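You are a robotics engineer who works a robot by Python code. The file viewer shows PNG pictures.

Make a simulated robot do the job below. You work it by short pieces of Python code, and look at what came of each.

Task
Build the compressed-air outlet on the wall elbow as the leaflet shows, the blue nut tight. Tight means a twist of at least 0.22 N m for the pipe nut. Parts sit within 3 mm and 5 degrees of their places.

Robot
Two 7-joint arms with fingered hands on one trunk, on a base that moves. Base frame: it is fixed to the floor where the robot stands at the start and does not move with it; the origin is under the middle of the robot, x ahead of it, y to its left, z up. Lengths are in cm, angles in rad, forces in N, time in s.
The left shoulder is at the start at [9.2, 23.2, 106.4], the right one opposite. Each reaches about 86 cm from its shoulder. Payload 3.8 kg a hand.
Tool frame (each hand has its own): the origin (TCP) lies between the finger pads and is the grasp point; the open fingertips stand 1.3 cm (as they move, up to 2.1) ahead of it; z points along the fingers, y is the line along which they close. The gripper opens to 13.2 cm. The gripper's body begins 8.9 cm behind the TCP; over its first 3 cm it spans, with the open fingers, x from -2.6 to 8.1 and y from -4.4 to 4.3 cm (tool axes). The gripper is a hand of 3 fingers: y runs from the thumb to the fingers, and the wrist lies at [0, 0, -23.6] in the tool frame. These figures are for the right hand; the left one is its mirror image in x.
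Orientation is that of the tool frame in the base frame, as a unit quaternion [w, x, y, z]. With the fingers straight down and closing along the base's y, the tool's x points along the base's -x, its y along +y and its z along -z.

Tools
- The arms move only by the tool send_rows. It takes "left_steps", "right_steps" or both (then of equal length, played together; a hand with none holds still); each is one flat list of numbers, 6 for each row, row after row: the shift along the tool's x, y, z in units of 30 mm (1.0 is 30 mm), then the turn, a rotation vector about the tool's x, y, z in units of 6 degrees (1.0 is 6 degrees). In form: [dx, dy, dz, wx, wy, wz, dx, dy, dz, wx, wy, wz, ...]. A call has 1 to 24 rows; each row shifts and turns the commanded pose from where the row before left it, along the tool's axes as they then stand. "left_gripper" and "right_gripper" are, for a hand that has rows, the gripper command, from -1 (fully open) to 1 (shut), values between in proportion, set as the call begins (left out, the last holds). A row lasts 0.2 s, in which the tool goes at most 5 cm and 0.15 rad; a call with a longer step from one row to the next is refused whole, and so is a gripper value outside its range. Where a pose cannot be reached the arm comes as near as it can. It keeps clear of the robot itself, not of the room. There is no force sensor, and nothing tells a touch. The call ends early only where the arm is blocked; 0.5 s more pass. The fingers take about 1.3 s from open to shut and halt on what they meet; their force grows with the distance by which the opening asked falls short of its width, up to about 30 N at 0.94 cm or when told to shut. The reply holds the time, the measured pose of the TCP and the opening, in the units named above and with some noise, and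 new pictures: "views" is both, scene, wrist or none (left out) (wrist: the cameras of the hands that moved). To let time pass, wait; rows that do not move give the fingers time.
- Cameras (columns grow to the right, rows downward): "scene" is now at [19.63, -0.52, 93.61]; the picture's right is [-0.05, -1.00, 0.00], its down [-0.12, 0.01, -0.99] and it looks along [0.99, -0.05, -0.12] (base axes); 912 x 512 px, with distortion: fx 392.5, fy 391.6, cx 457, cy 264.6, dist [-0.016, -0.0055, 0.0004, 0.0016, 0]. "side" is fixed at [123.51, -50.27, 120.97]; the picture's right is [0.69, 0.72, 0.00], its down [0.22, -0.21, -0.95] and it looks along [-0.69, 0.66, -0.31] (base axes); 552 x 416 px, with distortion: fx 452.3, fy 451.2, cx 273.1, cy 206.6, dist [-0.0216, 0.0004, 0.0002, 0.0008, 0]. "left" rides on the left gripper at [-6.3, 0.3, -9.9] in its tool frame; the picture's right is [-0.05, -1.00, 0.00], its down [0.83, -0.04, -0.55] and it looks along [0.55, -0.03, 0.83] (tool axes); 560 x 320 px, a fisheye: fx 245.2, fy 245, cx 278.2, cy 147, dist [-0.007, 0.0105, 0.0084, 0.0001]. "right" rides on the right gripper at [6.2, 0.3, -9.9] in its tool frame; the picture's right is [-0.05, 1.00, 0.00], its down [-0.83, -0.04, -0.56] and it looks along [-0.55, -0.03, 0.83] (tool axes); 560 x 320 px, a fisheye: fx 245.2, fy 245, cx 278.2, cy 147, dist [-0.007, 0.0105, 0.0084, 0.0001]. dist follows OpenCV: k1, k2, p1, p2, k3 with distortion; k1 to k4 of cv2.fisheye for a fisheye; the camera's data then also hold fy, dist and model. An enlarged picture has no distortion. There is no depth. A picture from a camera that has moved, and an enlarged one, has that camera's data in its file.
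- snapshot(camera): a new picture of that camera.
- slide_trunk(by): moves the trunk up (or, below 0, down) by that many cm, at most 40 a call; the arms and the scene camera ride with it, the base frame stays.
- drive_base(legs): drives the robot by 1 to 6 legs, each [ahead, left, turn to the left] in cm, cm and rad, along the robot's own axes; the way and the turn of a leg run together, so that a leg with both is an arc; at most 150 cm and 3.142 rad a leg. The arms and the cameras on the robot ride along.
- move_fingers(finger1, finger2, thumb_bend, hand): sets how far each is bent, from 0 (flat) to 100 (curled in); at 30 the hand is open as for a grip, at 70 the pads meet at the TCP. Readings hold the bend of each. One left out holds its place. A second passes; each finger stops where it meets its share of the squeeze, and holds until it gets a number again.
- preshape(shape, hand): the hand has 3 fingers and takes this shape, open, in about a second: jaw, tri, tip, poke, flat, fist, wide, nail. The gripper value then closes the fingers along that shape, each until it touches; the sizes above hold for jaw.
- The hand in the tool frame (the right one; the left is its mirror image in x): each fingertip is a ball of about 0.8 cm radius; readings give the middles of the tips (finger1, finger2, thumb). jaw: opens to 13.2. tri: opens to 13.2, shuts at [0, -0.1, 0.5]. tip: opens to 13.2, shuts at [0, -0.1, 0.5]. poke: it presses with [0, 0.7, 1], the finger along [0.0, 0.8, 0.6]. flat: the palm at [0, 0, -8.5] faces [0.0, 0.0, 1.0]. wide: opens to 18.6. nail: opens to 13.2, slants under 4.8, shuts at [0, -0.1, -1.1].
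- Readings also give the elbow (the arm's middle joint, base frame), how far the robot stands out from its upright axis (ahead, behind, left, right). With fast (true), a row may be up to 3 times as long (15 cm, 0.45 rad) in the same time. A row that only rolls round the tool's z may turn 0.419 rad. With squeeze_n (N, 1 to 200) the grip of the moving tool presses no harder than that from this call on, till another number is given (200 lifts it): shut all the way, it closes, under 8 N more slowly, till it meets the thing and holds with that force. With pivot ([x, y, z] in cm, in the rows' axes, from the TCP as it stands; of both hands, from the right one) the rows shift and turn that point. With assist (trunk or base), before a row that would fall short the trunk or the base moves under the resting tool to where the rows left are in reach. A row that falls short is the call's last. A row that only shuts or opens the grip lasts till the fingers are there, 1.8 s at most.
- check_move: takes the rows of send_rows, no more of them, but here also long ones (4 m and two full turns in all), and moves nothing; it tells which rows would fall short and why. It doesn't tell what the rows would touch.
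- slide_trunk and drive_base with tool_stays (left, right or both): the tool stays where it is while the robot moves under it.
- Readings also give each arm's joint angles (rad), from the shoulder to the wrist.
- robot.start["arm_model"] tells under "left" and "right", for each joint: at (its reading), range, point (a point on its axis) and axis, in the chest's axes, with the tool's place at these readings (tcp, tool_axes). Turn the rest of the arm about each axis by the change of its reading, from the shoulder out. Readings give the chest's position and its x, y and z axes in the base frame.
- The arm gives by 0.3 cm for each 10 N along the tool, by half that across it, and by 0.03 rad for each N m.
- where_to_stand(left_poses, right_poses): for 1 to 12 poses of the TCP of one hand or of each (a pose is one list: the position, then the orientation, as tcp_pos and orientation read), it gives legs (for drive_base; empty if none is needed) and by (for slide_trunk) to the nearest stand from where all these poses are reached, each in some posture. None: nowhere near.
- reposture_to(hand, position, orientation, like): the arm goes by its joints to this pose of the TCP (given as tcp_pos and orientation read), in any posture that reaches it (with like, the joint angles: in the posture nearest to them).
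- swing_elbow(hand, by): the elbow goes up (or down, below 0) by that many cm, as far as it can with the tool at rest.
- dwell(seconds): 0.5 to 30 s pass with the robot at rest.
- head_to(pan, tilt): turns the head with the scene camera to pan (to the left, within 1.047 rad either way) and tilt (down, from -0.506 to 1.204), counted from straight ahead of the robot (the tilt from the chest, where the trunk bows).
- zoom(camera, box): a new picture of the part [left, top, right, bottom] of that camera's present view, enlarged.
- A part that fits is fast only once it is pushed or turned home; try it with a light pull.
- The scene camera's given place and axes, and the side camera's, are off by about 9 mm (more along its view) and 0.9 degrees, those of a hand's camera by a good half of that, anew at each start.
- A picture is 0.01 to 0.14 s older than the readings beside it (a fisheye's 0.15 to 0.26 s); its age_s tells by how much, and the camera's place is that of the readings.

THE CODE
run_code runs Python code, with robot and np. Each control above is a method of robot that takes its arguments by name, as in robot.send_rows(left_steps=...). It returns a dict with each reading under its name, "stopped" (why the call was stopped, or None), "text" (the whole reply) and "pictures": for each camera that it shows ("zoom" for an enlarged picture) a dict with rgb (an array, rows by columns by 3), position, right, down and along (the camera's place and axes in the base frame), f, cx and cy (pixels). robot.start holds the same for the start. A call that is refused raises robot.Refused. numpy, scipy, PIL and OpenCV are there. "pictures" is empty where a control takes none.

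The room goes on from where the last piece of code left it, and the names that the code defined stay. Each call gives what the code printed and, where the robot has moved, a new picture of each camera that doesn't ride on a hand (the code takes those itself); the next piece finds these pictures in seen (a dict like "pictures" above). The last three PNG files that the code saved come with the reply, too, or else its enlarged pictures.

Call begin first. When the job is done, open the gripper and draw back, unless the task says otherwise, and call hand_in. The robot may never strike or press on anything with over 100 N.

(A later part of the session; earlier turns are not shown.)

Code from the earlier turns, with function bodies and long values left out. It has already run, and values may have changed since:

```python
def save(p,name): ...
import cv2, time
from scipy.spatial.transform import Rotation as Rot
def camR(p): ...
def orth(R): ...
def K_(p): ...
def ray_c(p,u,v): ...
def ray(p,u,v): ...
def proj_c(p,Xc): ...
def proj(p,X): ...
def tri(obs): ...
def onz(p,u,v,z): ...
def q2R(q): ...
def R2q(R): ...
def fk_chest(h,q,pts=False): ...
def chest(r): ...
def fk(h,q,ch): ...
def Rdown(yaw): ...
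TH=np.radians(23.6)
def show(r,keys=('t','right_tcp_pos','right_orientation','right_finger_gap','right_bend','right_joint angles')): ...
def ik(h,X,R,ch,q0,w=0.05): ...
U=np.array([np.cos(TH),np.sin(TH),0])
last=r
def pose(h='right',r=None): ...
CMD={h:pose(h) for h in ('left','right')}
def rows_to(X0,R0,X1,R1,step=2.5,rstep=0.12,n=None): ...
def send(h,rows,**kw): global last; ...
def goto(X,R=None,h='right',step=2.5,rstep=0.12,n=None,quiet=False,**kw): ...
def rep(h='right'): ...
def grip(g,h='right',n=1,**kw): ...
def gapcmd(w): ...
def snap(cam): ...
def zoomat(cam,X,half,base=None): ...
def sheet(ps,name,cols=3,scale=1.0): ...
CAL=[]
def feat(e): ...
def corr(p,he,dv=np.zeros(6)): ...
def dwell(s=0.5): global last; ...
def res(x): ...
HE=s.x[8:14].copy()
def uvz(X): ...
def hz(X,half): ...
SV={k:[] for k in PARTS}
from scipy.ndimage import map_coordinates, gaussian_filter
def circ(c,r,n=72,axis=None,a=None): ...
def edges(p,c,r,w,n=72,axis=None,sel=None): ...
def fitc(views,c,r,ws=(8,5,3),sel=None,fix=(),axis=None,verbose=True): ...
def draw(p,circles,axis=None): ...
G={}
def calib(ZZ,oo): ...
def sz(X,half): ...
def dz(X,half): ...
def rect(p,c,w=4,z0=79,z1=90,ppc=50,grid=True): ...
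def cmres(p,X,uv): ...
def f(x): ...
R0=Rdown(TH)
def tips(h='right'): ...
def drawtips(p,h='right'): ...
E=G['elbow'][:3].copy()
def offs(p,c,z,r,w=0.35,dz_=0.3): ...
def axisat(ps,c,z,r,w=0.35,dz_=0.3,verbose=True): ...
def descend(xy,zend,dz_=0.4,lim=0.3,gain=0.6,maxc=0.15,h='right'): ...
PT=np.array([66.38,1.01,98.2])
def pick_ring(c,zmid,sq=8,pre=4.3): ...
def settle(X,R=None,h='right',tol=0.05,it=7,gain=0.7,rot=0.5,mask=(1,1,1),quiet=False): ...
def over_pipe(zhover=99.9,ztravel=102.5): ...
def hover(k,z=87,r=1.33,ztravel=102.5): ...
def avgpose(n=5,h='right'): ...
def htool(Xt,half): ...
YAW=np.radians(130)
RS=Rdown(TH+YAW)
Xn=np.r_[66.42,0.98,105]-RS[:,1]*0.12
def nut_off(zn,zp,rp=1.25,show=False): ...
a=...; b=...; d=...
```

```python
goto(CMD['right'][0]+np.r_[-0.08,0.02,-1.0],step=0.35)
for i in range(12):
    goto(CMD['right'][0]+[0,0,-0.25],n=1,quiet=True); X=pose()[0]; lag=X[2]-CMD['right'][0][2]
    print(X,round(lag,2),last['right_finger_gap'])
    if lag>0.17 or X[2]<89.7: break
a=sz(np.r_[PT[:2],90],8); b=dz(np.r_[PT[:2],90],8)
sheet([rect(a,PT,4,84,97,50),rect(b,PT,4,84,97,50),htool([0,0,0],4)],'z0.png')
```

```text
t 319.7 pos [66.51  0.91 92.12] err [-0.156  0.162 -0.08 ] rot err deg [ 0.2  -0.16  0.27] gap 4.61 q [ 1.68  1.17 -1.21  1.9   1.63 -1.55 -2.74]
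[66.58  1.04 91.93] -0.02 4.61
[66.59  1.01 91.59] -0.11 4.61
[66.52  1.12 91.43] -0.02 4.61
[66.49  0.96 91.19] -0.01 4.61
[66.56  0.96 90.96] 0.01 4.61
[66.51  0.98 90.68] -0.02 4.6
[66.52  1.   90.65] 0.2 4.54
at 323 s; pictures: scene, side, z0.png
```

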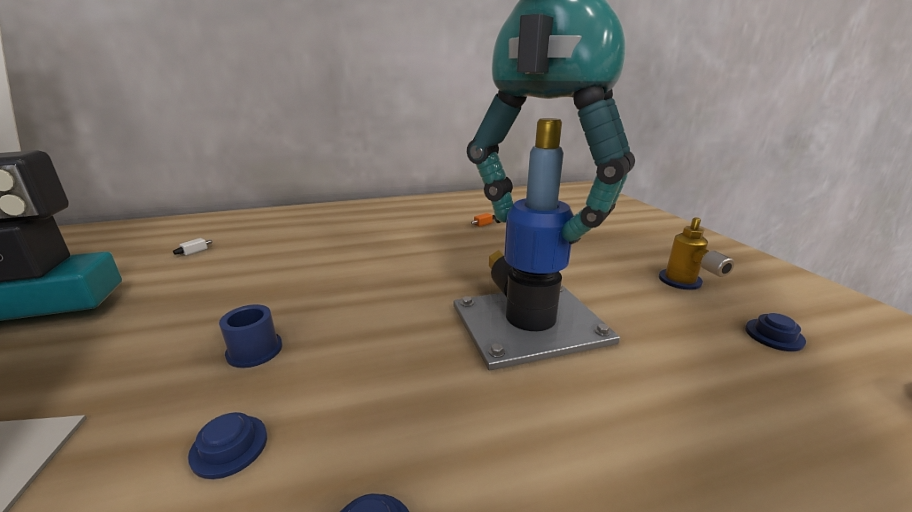

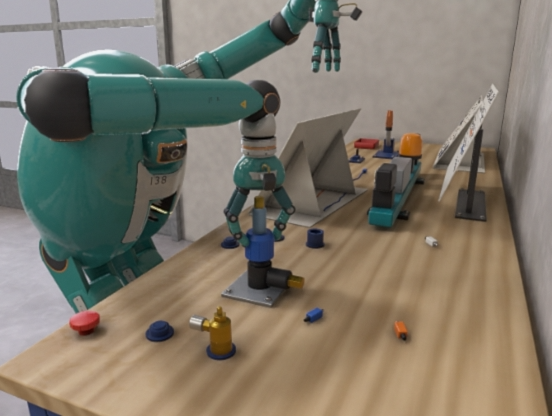

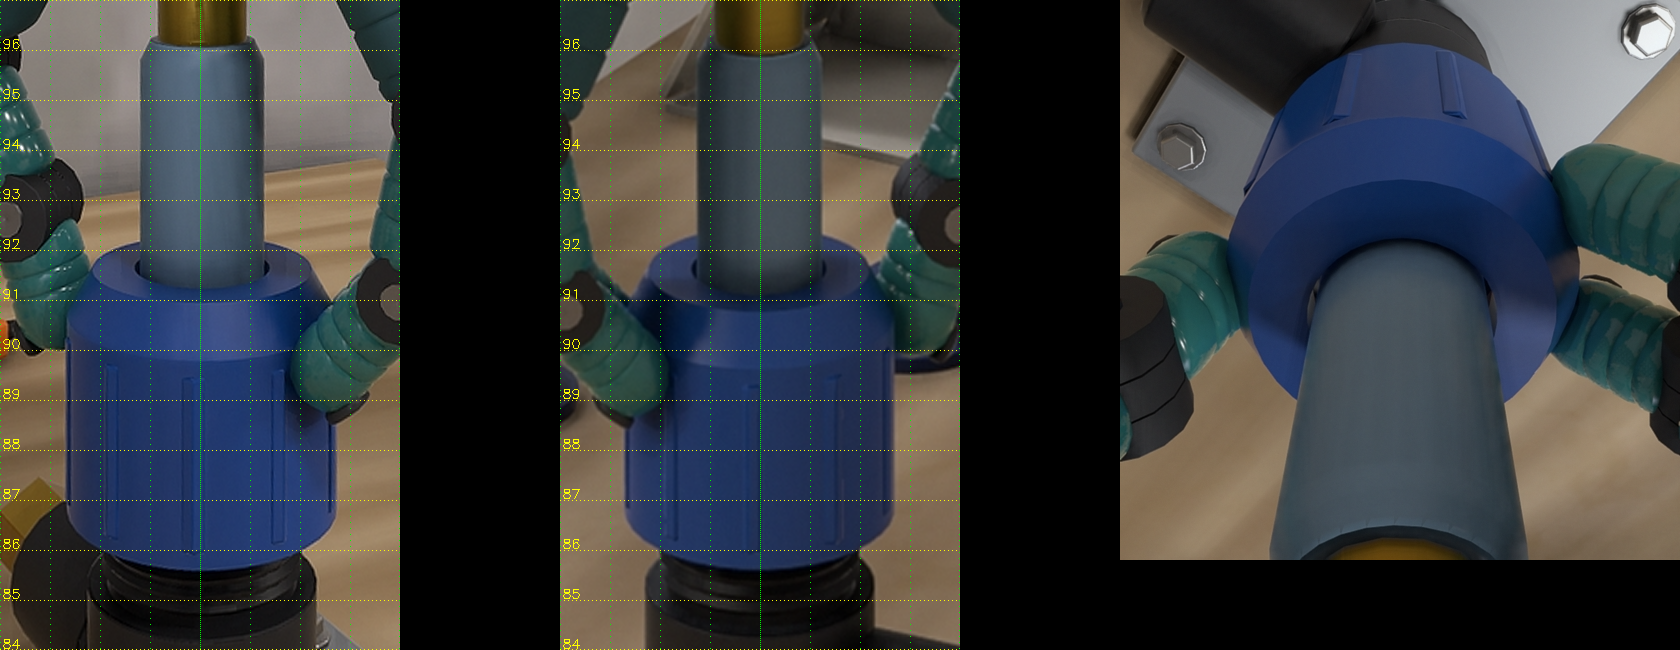

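```python
PIV=np.array([0,0.11,0])
def spin(deg,dz_=0.0,rs=7.5,**kw):
    """turn about the upright axis through PIV (tool frame); deg>0 is clockwise from above"""
    X,R=CMD['right']; C=X+R@PIV; n=int(np.ceil(abs(deg)/rs)); rows=[]
    for i in range(1,n+1):
        R2=Rot.from_rotvec([0,0,-np.radians(deg)*i/n]).as_matrix()@CMD['right'][1]; X2=C+[0,0,dz_*i/n]-R2@PIV
        rows+=rows_to(X,R,X2,R2,n=1); X,R=X2,R2
    r=send('right',rows,**kw); CMD['right']=(X,R)
    if r['stopped']: CMD['right']=pose()
    return r
def nutz():
    a=sz(np.r_[PT[:2],87.5],5); d=PT[:2]-a['position'][:2]; d/=np.linalg.norm(d)
    zs=np.arange(84.6,87.4,0.01); rt=np.array([d[1],-d[0]]); v=0
    im=a['rgb'].astype(float); bl=im[...,2]-im[...,0]
    for t in np.linspace(-.25,.25,9):
        q=proj(a,np.c_[np.tile(PT[:2]-2.68*(d*np.cos(t)+rt*np.sin(t)),(len(zs),1)),zs]); v=v+map_coordinates(bl,[q[:,1],q[:,0]],order=1)
    g=v[6:]-v[:-6]; return round(zs[3:-3][np.argmax(g)],2),a
def ribs():
    c=htool([0.0,0.1,0.5],4); an=np.radians(np.arange(-50,50,0.25)); zz=np.arange(0.2,4.2,0.03); A,ZZ=np.meshgrid(an,zz)
    q=proj(c,np.stack([2.72*np.cos(A).ravel(),0.11+2.72*np.sin(A).ravel(),ZZ.ravel()],1)).astype(np.float32).reshape(*A.shape,2)
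    return cv2.remap(c['rgb'],q[...,0],q[...,1],cv2.INTER_LINEAR)
def state(tag=''):
    X,R=pose(); Xc,Rc=CMD['right']; z,a=nutz()
    print(tag,'nut bottom',z,'tcp',X,'lag',X-Xc,'twist lag deg',round(np.degrees(Rot.from_matrix(R@Rc.T).as_rotvec())[2],2),'gap',last['right_finger_gap'],'q7',last['right_joint angles'][6]); return a
RB=[ribs()]; state('0')
for i in range(5):
    spin(60,-0.05); a=state(str(60*(i+1))); RB.append(ribs())
sheet(RB,'z0.png',cols=1); sheet([rect(a,PT,4,84,97,50)],'z1.png')
```

```text
0 nut bottom 86.93 tcp [66.52  1.   90.65] lag [-0.146  0.252  0.2  ] twist lag deg 0.27 gap 4.54 q7 -2.737
60 nut bottom 86.88 tcp [66.64  0.91 90.6 ] lag [-0.087  0.254  0.2  ] twist lag deg 0.7 gap 4.53 q7 -1.695
120 nut bottom 86.83 tcp [66.4   0.8  90.54] lag [-0.278  0.242  0.19 ] twist lag deg 0.34 gap 4.53 q7 -0.646
180 nut bottom 86.77 tcp [66.38  0.92 90.48] lag [-0.188  0.369  0.18 ] twist lag deg 0.52 gap 4.53 q7 0.408
240 nut bottom 86.73 tcp [66.43  0.92 90.42] lag [-0.077  0.277  0.17 ] twist lag deg 0.7 gap 4.53 q7 1.452
300 nut bottom 86.67 tcp [66.42  0.99 90.33] lag [-0.136  0.249  0.13 ] twist lag deg 0.59 gap 4.51 q7 2.501
at 333 s; pictures: scene, side, z0.png, z1.png
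```

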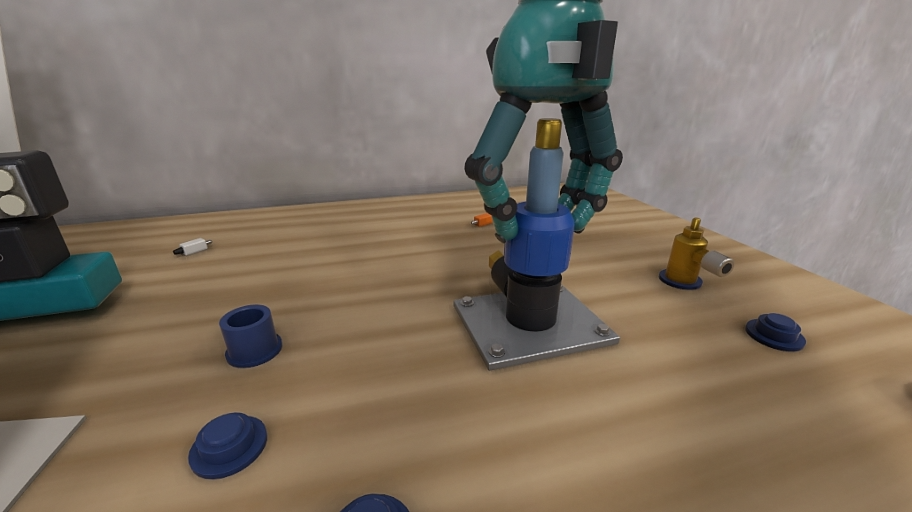

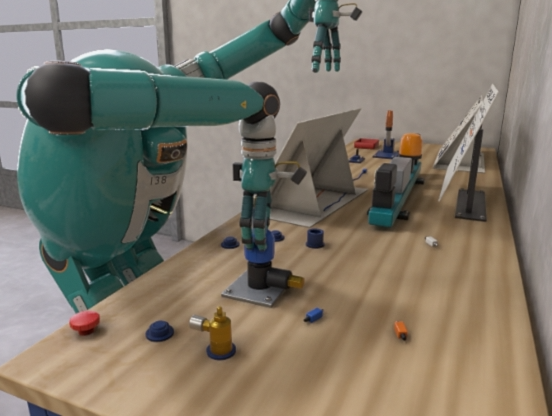

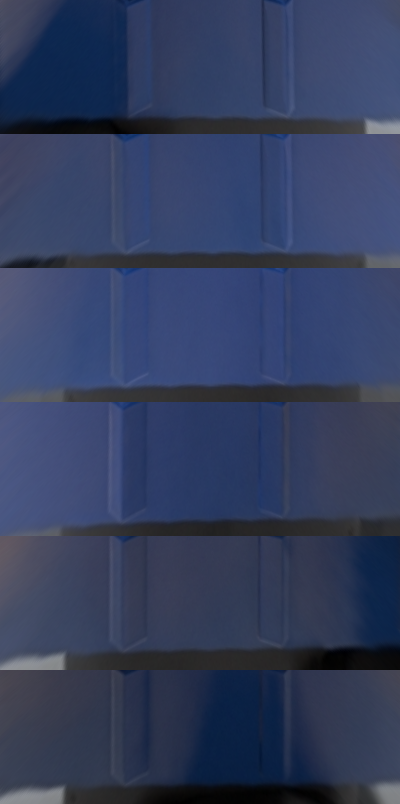

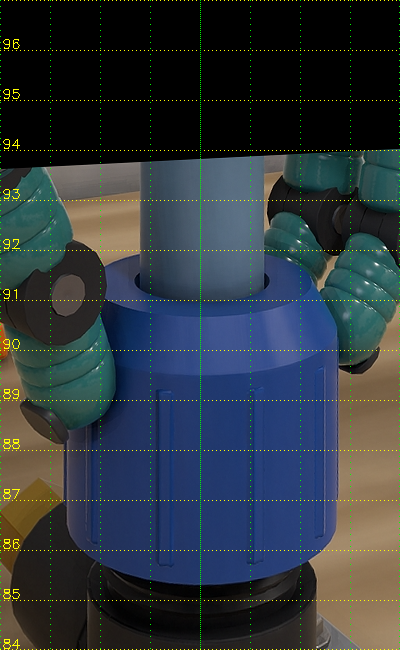

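```python
def regrip(back=300,sq=15):
    goto(CMD['right'][0]+[0,0,0.15],n=1,quiet=True)
    grip(gapcmd(7.2),n=3)
    spin(-back,rs=8.4)
    grip(gapcmd(6.0),n=1); grip(1,n=5,squeeze_n=sq)
    goto(CMD['right'][0]+[0,0,-0.12],n=1,quiet=True)
regrip()
RB=[ribs()]; state('0')
for i in range(5):
    spin(60,-0.05); a=state(str(60*(i+1))); RB.append(ribs())
sheet(RB,'z0.png',cols=1); sheet([rect(sz(np.r_[PT[:2],92],9),PT,4,84,101,45)],'z1.png')
```

```text
gap 7.1 tips [[1.14, 4.44, 0.64], [-1.25, 4.35, 0.56], [0.04, -4.52, 0.44]] bend [48.0, 48.0, 48.0]
gap 5.98 tips [[1.25, 3.85, 0.41], [-1.16, 3.74, 0.48], [0.03, -3.92, 0.38]] bend [52.0, 52.0, 52.0]
gap 4.55 tips [[1.31, 3.13, 0.5], [-1.22, 3.08, 0.46], [-0.01, -3.06, 0.41]] bend [56.0, 56.0, 57.0]
0 nut bottom 86.68 tcp [66.66  1.01 89.98] lag [-0.006  0.262 -0.25 ] twist lag deg 0.05 gap 4.55 q7 -2.733
60 nut bottom 86.63 tcp [66.62  0.93 89.96] lag [-0.107  0.274 -0.22 ] twist lag deg 0.37 gap 4.54 q7 -1.693
120 nut bottom 86.58 tcp [66.46  0.79 89.95] lag [-0.218  0.232 -0.18 ] twist lag deg 0.12 gap 4.54 q7 -0.644
180 nut bottom 86.54 tcp [66.34  0.92 89.97] lag [-0.228  0.369 -0.11 ] twist lag deg 0.27 gap 4.48 q7 0.41
240 nut bottom 86.48 tcp [66.4   1.06 89.93] lag [-0.107  0.417 -0.1  ] twist lag deg 0.13 gap 4.46 q7 1.461
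300 nut bottom 86.43 tcp [66.39  1.01 89.73] lag [-0.166  0.269 -0.25 ] twist lag deg 0.34 gap 4.51 q7 2.508
at 356 s; pictures: scene, side, z0.png, z1.png
```

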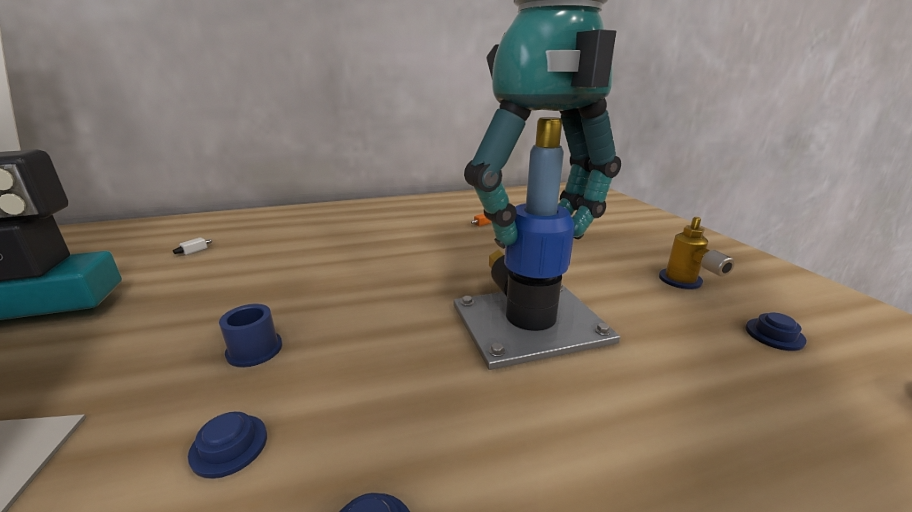

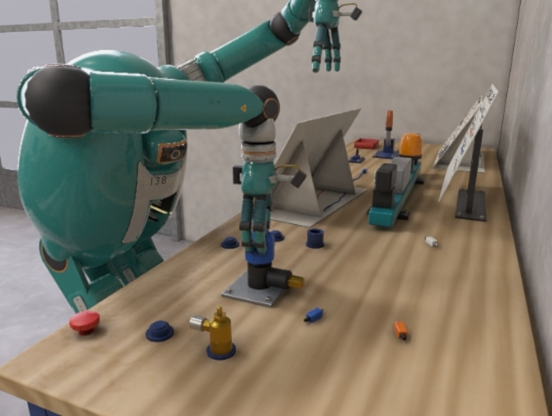

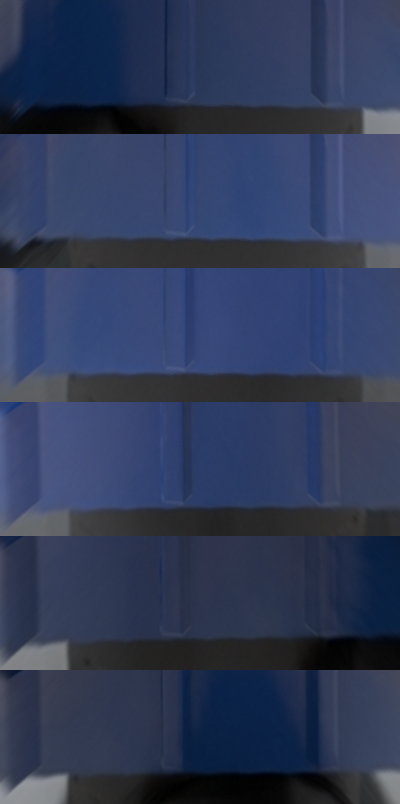

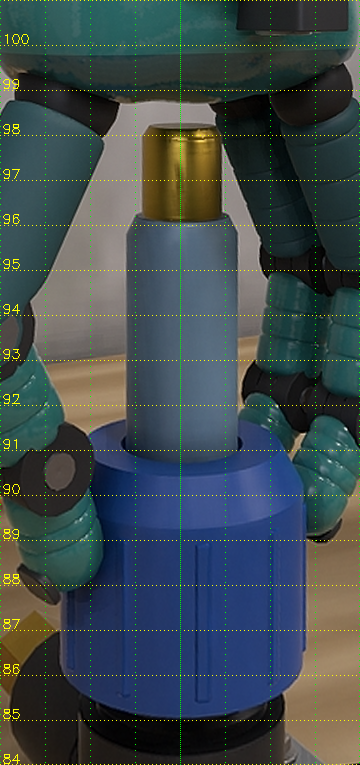

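```python
def regrip(zc,back=300,sq=15):
    grip(gapcmd(7.2),n=3)
    spin(-back,zc-CMD['right'][0][2],rs=8.4)
    grip(gapcmd(6.0),n=1); grip(1,n=5,squeeze_n=sq)
def ribshift(a,b):
    def pr(i):
        g=i[25:85].astype(float).mean((0,2)); return g-gaussian_filter(g,6)
    A,B=pr(a),pr(b); A=np.abs(np.gradient(gaussian_filter(A,1))); B=np.abs(np.gradient(gaussian_filter(B,1)))
    A=gaussian_filter(A,2)[50:350]; B=gaussian_filter(B,2)[50:350]; A-=A.mean(); B-=B.mean()
    sh=np.arange(-68,69); cc=[(A*np.roll(B,-s)).sum() for s in sh]; return sh[int(np.argmax(cc))]*0.25
regrip(90.38)
RB=[ribs()]; state('0'); zprev=nutz()[0]
for i in range(10):
    spin(30,-0.025); a=state(str(30*(i+1))); RB.append(ribs()); sl=ribshift(RB[-2],RB[-1]); print('      slip',sl)
    tw=np.degrees(Rot.from_matrix(pose()[1]@CMD['right'][1].T).as_rotvec())[2]
    if abs(sl)>2.5 or tw>1.1: break
sheet(RB,'z0.png',cols=2); sheet([rect(sz(np.r_[PT[:2],92],9),PT,4,84,101,45)],'z1.png')
```

```text
gap 7.13 tips [[1.23, 4.43, 0.52], [-1.13, 4.47, 0.5], [0.02, -4.49, 0.32]] bend [48.0, 48.0, 48.0]
gap 5.9 tips [[1.19, 3.67, 0.47], [-1.19, 3.72, 0.47], [0.01, -3.94, 0.42]] bend [52.0, 52.0, 52.0]
gap 4.59 tips [[1.18, 3.17, 0.47], [-1.16, 3.19, 0.39], [0.04, -3.14, 0.38]] bend [56.0, 56.0, 56.0]
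0 nut bottom 86.43 tcp [66.75  0.97 90.05] lag [ 0.084  0.222 -0.33 ] twist lag deg 0.16 gap 4.59 q7 -2.733
30 nut bottom 86.41 tcp [66.59  0.87 89.83] lag [-0.119  0.16  -0.525] twist lag deg -0.06 gap 4.59 q7 -2.213
      slip 0.0
60 nut bottom 86.38 tcp [66.62  0.76 89.82] lag [-0.107  0.104 -0.51 ] twist lag deg -0.04 gap 4.59 q7 -1.686
      slip 0.25
90 nut bottom 86.36 tcp [66.65  0.77 89.89] lag [-0.066  0.169 -0.415] twist lag deg -0.1 gap 4.59 q7 -1.164
      slip 0.25
120 nut bottom 86.32 tcp [66.46  0.86 89.93] lag [-0.218  0.302 -0.35 ] twist lag deg -0.14 gap 4.59 q7 -0.634
      slip -0.25
150 nut bottom 86.31 tcp [66.4   0.79 89.74] lag [-0.224  0.25  -0.515] twist lag deg 0.07 gap 4.59 q7 -0.117
      slip -0.25
180 nut bottom 86.29 tcp [66.4   0.85 89.9 ] lag [-0.168  0.299 -0.33 ] twist lag deg 0.05 gap 4.59 q7 0.41
      slip -1.25
210 nut bottom 86.26 tcp [66.42  1.01 89.64] lag [-0.106  0.421 -0.565] twist lag deg 0.19 gap 4.59 q7 0.934
      slip -0.75
240 nut bottom 86.23 tcp [66.45  1.06 89.62] lag [-0.057  0.417 -0.56 ] twist lag deg 0.21 gap 4.59 q7 1.459
      slip -0.25
270 nut bottom 86.21 tcp [66.52  1.03 89.8 ] lag [ 0.001  0.332 -0.355] twist lag deg -0.0 gap 4.59 q7 1.986
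      slip 0.0
300 nut bottom 86.18 tcp [66.57  1.03 89.77] lag [ 0.014  0.289 -0.36 ] twist lag deg -0.14 gap 4.59 q7 2.51
      slip 0.25
at 379 s; pictures: scene, side, z0.png, z1.png
```

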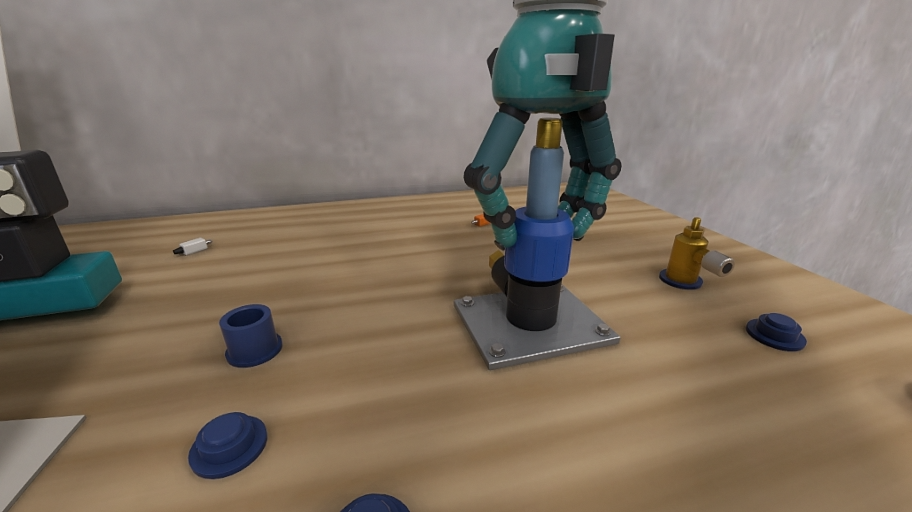

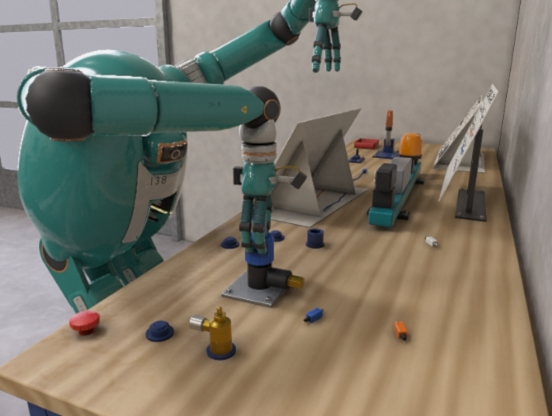

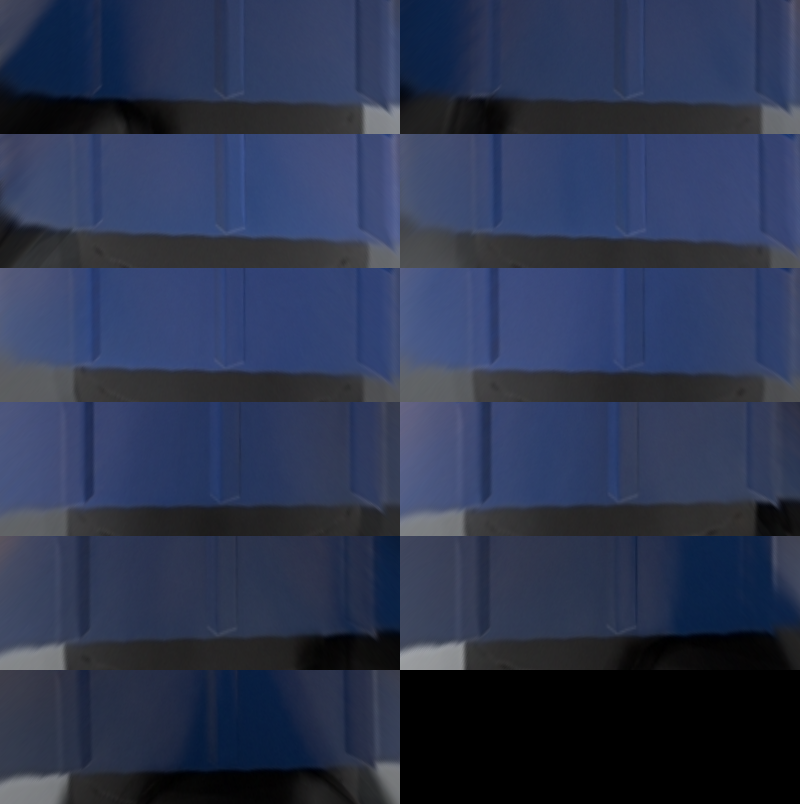

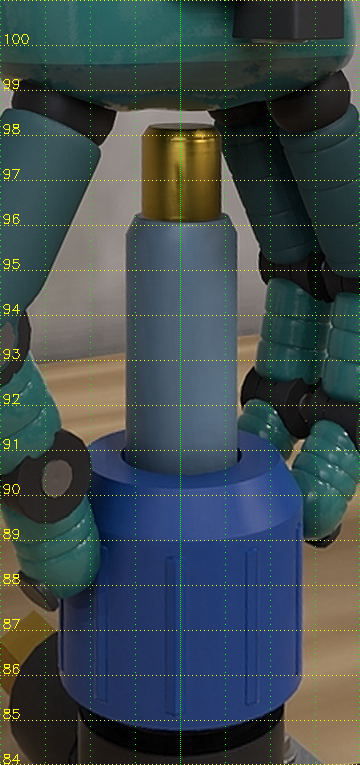

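```python
def regrip(zm,back=300,sq=15):
    grip(gapcmd(7.2),n=3)
    lags=[]
    for i in range(3):
        spin(-back/3,0.1,rs=8.4); lags.append(pose()[0][2]-CMD['right'][0][2])
    goto(np.r_[CMD['right'][0][:2],zm-np.mean(lags)],n=1); print(lags)
    grip(gapcmd(6.0),n=1); grip(1,n=5,squeeze_n=sq)
def twist(): return np.degrees(Rot.from_matrix(pose()[1]@CMD['right'][1].T).as_rotvec())[2]
regrip(89.95)
RB=[ribs()]; state('0')
for i in range(15):
    spin(20,-0.0167); a=state(str(20*(i+1))); RB.append(ribs()); sl=ribshift(RB[-2],RB[-1]); print('      slip',sl)
    if abs(sl)>2.0 or twist()>0.9: break
sheet(RB,'z0.png',cols=2); sheet([rect(sz(np.r_[PT[:2],92],9),PT,4,84,101,45)],'z1.png')
```

```text
gap 7.09 tips [[1.21, 4.43, 0.56], [-1.25, 4.33, 0.5], [0.02, -4.52, 0.4]] bend [48.0, 49.0, 48.0]
t 389.6 pos [66.74  0.88 89.97] err [ 0.074  0.132 -0.49 ] rot err deg [-0.2   0.16 -0.2 ] gap 7.09 q [ 1.65  1.15 -1.23  1.89  1.6  -1.52 -2.73]
[np.float64(-0.5299999999999301), np.float64(-0.539999999999921), np.float64(-0.4599999999999227)]
gap 5.95 tips [[1.15, 3.81, 0.5], [-1.21, 3.74, 0.51], [0.0, -3.93, 0.44]] bend [52.0, 52.0, 52.0]
gap 4.58 tips [[1.22, 2.94, 0.43], [-1.16, 3.25, 0.52], [0.05, -3.05, 0.39]] bend [57.0, 55.0, 56.0]
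0 nut bottom 86.18 tcp [66.75  0.92 89.96] lag [ 0.084  0.172 -0.5  ] twist lag deg -0.2 gap 4.58 q7 -2.733
20 nut bottom 86.17 tcp [66.75  0.84 89.95] lag [ 0.053  0.115 -0.493] twist lag deg 0.09 gap 4.56 q7 -2.388
      slip 0.0
40 nut bottom 86.15 tcp [66.7   0.81 89.85] lag [-0.018  0.116 -0.577] twist lag deg -0.03 gap 4.55 q7 -2.033
      slip 0.25
60 nut bottom 86.14 tcp [66.71  0.77 89.78] lag [-0.017  0.114 -0.63 ] twist lag deg 0.37 gap 4.55 q7 -1.696
      slip 0.5
80 nut bottom 86.12 tcp [66.57  0.69 89.8 ] lag [-0.153  0.071 -0.593] twist lag deg -0.02 gap 4.55 q7 -1.342
      slip -0.25
100 nut bottom 86.1 tcp [66.61  0.66 89.96] lag [-0.096  0.076 -0.416] twist lag deg 0.04 gap 4.55 q7 -0.993
      slip 0.5
120 nut bottom 86.09 tcp [66.36  0.73 89.83] lag [-0.318  0.172 -0.53 ] twist lag deg 0.12 gap 4.55 q7 -0.644
      slip -0.5
140 nut bottom 86.06 tcp [66.36  0.73 89.84] lag [-0.283  0.187 -0.503] twist lag deg 0.18 gap 4.55 q7 -0.29
      slip -0.25
160 nut bottom 86.05 tcp [66.28  0.83 89.67] lag [-0.325  0.29  -0.656] twist lag deg 0.33 gap 4.54 q7 0.056
      slip -0.75
180 nut bottom 86.04 tcp [66.3   0.98 89.77] lag [-0.268  0.429 -0.54 ] twist lag deg 0.75 gap 4.57 q7 0.403
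      slip -2.25
at 401 s; pictures: scene, side, z0.png, z1.png
```

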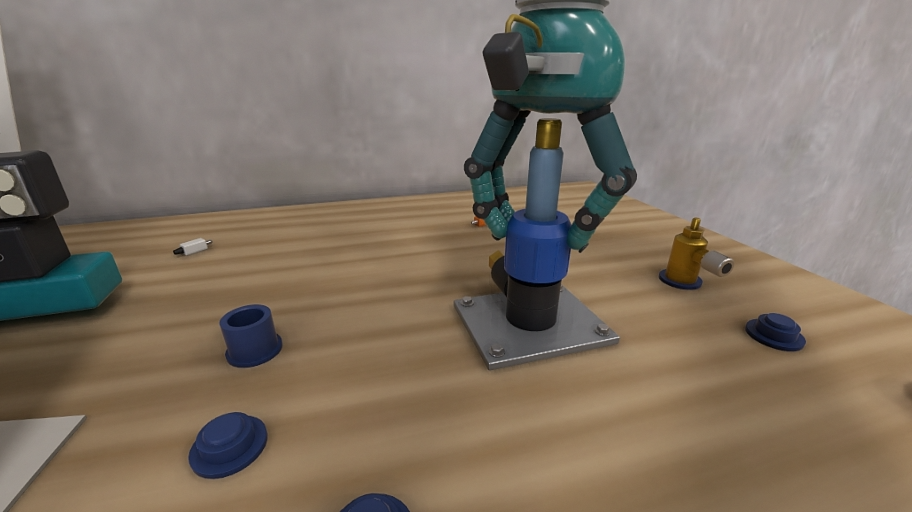

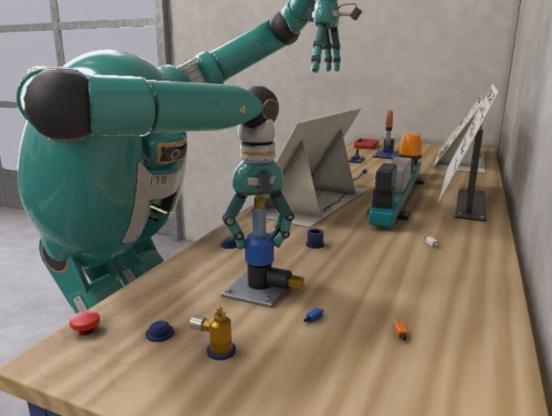

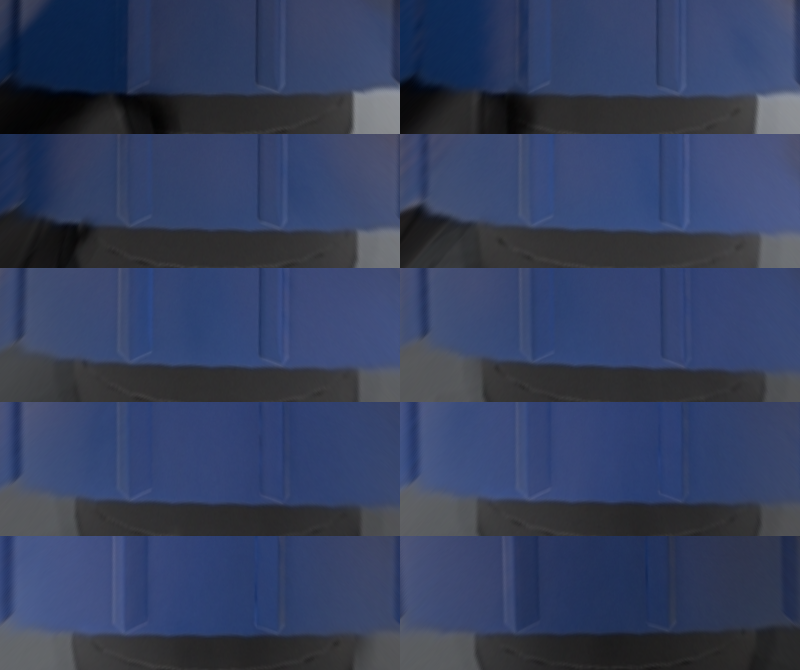

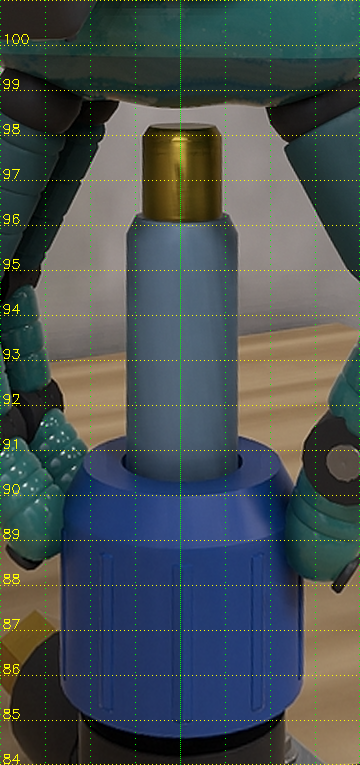

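```python
def ribs_scene():
    a=sz(np.r_[PT[:2],88],4); d=PT[:2]-a['position'][:2]; az=np.arctan2(-d[1],-d[0])
    an=az+np.radians(np.arange(-50,50,0.25)); zz=np.arange(89.0,85.8,-0.03); A,ZZ=np.meshgrid(an,zz)
    q=proj(a,np.stack([66.41+2.72*np.cos(A).ravel(),0.98+2.72*np.sin(A).ravel(),ZZ.ravel()],1)).astype(np.float32).reshape(*A.shape,2)
    return cv2.remap(a['rgb'],q[...,0],q[...,1],cv2.INTER_LINEAR)
RB=[ribs()]; RS_=[ribs_scene()]
for i in range(5):
    spin(5,-0.003,rs=2.5); state(str(5*(i+1))); RB.append(ribs()); RS_.append(ribs_scene())
    sl=ribshift(RB[-2],RB[-1]); print('      slip',sl,'nut turned',ribshift(RS_[-2],RS_[-1]),last['right_fingertips'])
    if abs(sl)>3.5 or twist()>1.4: break
sheet([x for p in zip(RB,RS_) for x in p],'z0.png',cols=2)
```

```text
5 nut bottom 86.03 tcp [66.3   0.99 89.78] lag [-0.26   0.434 -0.527] twist lag deg 1.02 gap 4.57 q7 0.483
      slip -0.75 nut turned -3.75 [[1.22, 2.94, 0.43], [-1.23, 3.09, 0.46], [0.04, -3.19, 0.48]]
10 nut bottom 86.03 tcp [66.53  0.78 89.73] lag [-0.022  0.219 -0.574] twist lag deg 1.02 gap 4.57 q7 0.565
      slip -5.75 nut turned 0.0 [[1.19, 3.07, 0.43], [-1.19, 3.0, 0.55], [0.04, -3.19, 0.48]]
at 402 s; pictures: scene, side, z0.png
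```

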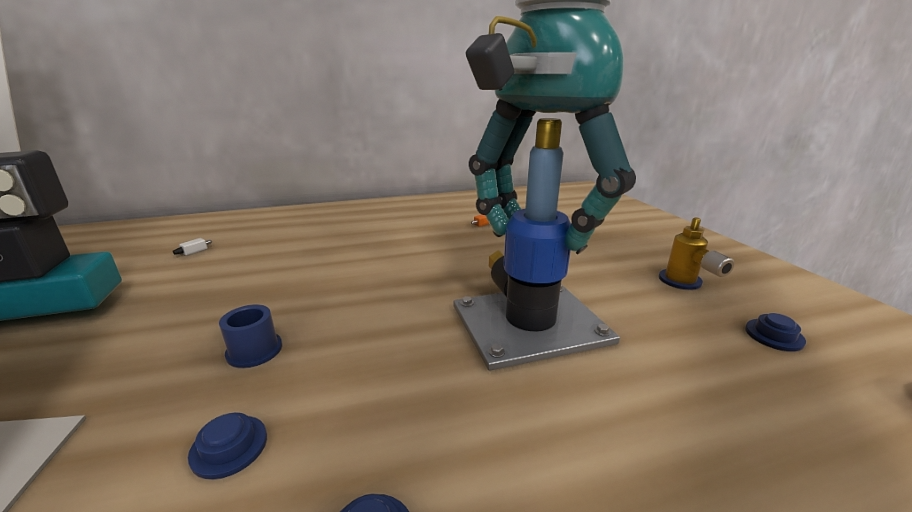

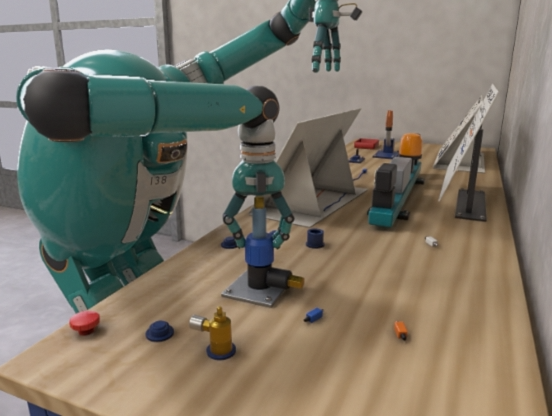

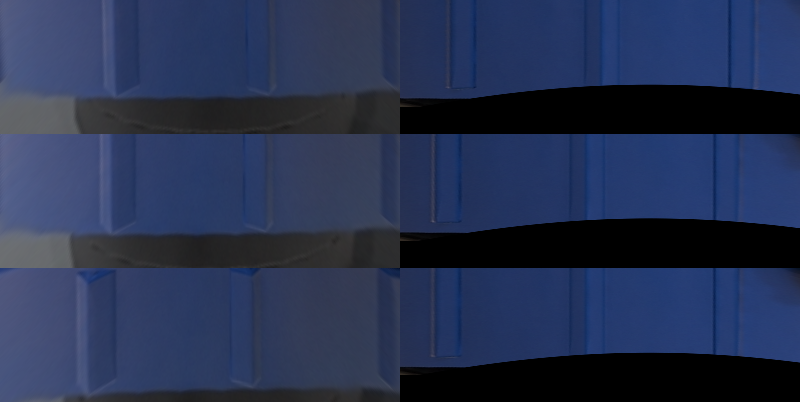

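```python
tl=[]
for i in range(2):
    spin(4,0,rs=2); tl.append(twist()); RS_.append(ribs_scene()); print('loaded',twist(),'nut turned',ribshift(RS_[-2],RS_[-1]),last['right_joint angles'][6])
grip(gapcmd(7.2),n=3); print('free',twist(),last['right_joint angles'][6]); tf=[twist()]
for i in range(3):
    spin(4,0.1,rs=2); tf.append(twist())
RS_.append(ribs_scene()); print('nut turned back',ribshift(RS_[-2],RS_[-1]))
print(tl,tf,'twist N m',np.radians(np.mean(tl+[1.02,1.02])-np.mean(tf))/0.03)
goto(np.r_[CMD['right'][0][:2],103],step=1.5,quiet=True)
goto(CMD['right'][0],R0,rstep=0.14)
a=sz(np.r_[PT[:2],91],9); b=dz(np.r_[PT[:2],91],9)
for zz in (92,95): axisat([a,b],PT,zz,1.25,w=0.25)
pp=axisat([a,b],PT,97.1,0.9,w=0.25)
sheet([rect(a,PT,4,83,100,45),rect(b,PT,4,83,100,45)],'z0.png')
```

```text
loaded 1.0307141854445114 nut turned -0.25 0.632
loaded 0.9674187359602109 nut turned 0.0 0.702
gap 7.11 tips [[1.21, 4.26, 0.54], [-1.21, 4.24, 0.58], [0.07, -4.54, 0.42]] bend [49.0, 49.0, 48.0]
free -0.2667766976802007 0.724
nut turned back 0.25
[np.float64(1.0307141854445114), np.float64(0.9674187359602109)] [np.float64(-0.2667766976802007), np.float64(0.09087853448940307), np.float64(-0.06387986631346482), np.float64(-0.0618036381708399)] twist N m 0.6311859014689641
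t 411.7 pos [ 66.73   0.87 102.45] err [ 0.204  0.281 -0.55 ] rot err deg [ 0.04  0.36 -0.06] gap 7.11 q [ 1.82  1.18 -1.06  1.82  1.78 -1.77 -0.48]
z 92 off [ 0.03 -0.04] width [2.462 2.501] -> dxy [-0.029 -0.027]
z 95 off [ 0.031 -0.065] width [2.462 2.472] -> dxy [-0.07  -0.024]
z 97.1 off [ 0.031 -0.008] width [1.757 1.786] -> dxy [ 0.026 -0.034]
at 412 s; pictures: scene, side, z0.png
```

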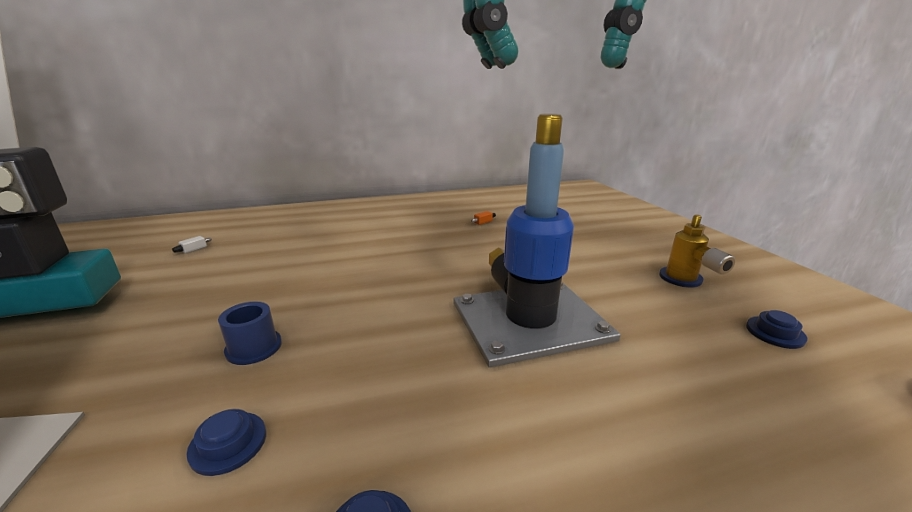

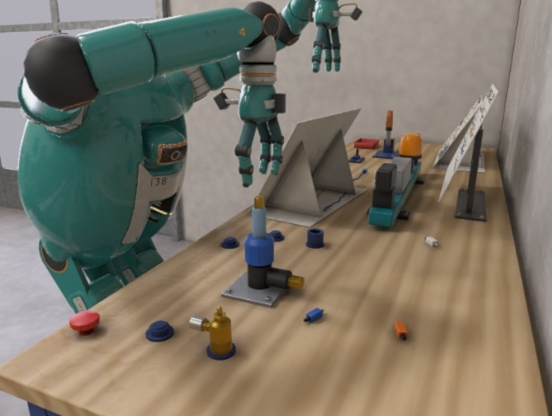

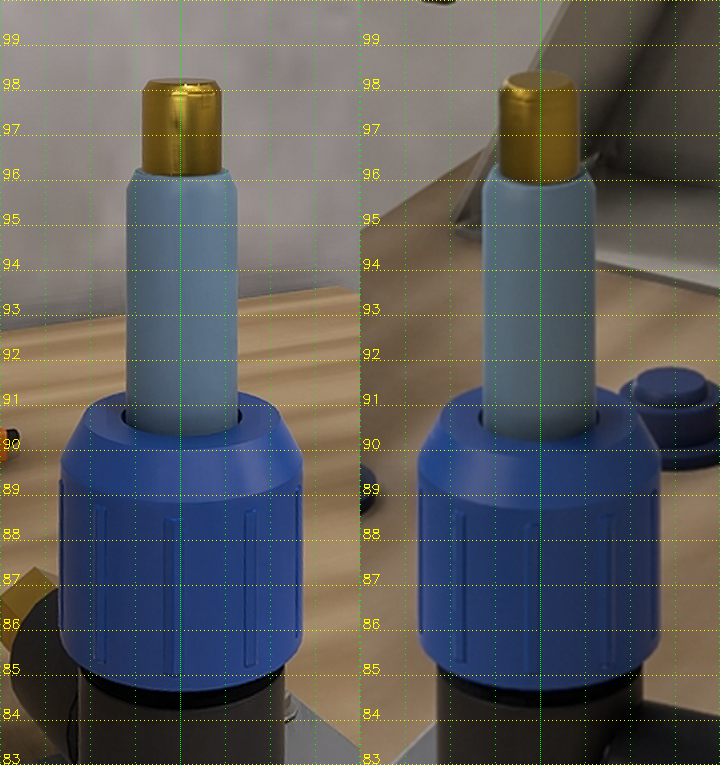

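```python
PT=np.array([66.40,0.98,98.2])
CMD['right']=(pose()[0],CMD['right'][1])
grip(gapcmd(5.6),n=1)
X=np.r_[G['valve'][:2],91.5]-R0[:,1]*0.1
goto(np.r_[X[:2],102.5],R0,quiet=True); goto(X,step=2,quiet=True); settle(X,R0,it=3,tol=0.1)
c=hz(np.r_[G['valve'][:2],85]-U*1.2,4.5)
a=sz(np.r_[G['valve'][:2],84],6); b=dz(np.r_[G['valve'][:2],84],7)
vc=axisat([a,b],G['valve'],82.0,1.6,w=0.3)
def topview(p,c,z,ang,w=6,ppc=50):
    """picture laid on the level plane z; picture's up is the direction ang"""
    u=np.array([np.cos(ang),np.sin(ang),0]); v=np.array([-u[1],u[0],0]); s=np.arange(-w,w,1/ppc); A,B=np.meshgrid(s,s)
    q=proj(p,np.r_[c[:2],z]-A.reshape(-1,1)*v-B.reshape(-1,1)*u).astype(np.float32).reshape(len(s),len(s),2)
    im=cv2.remap(p['rgb'],q[...,0],q[...,1],cv2.INTER_CUBIC)
    for k in range(-w+1,w):
        im[::(2 if k==0 else 7),(k+w)*ppc]=(0,255,0); im[(k+w)*ppc,::(2 if k==0 else 7)]=(255,255,0)
    return im
INL=np.radians(23.0)
sheet([topview(c,G['valve'],84.3,INL),topview(SV['valve'][0],G['valve'],84.3,INL),topview(corr(CAL[8],HE),E,82.9,INL,w=9,ppc=33),rect(a,G['valve'],6,79,89,50),rect(b,G['valve'],6,79,89,50)],'z0.png')
```

```text
gap 5.48 tips [[1.18, 3.43, 0.51], [-1.15, 3.46, 0.49], [-0.01, -3.55, 0.45]] bend [54.0, 54.0, 53.0]
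settled 0 [ 77.   -16.38  91.4 ] err [-0.039 -0.061 -0.1  ] rot [ 0.09  0.14 -0.17] cmd-meas [0.039 0.061 0.1  ]
z 82.0 off [-0.006 -0.005] width [3.172 3.169] -> dxy [-0.055  0.034]
at 417 s; pictures: scene, side, z0.png
```

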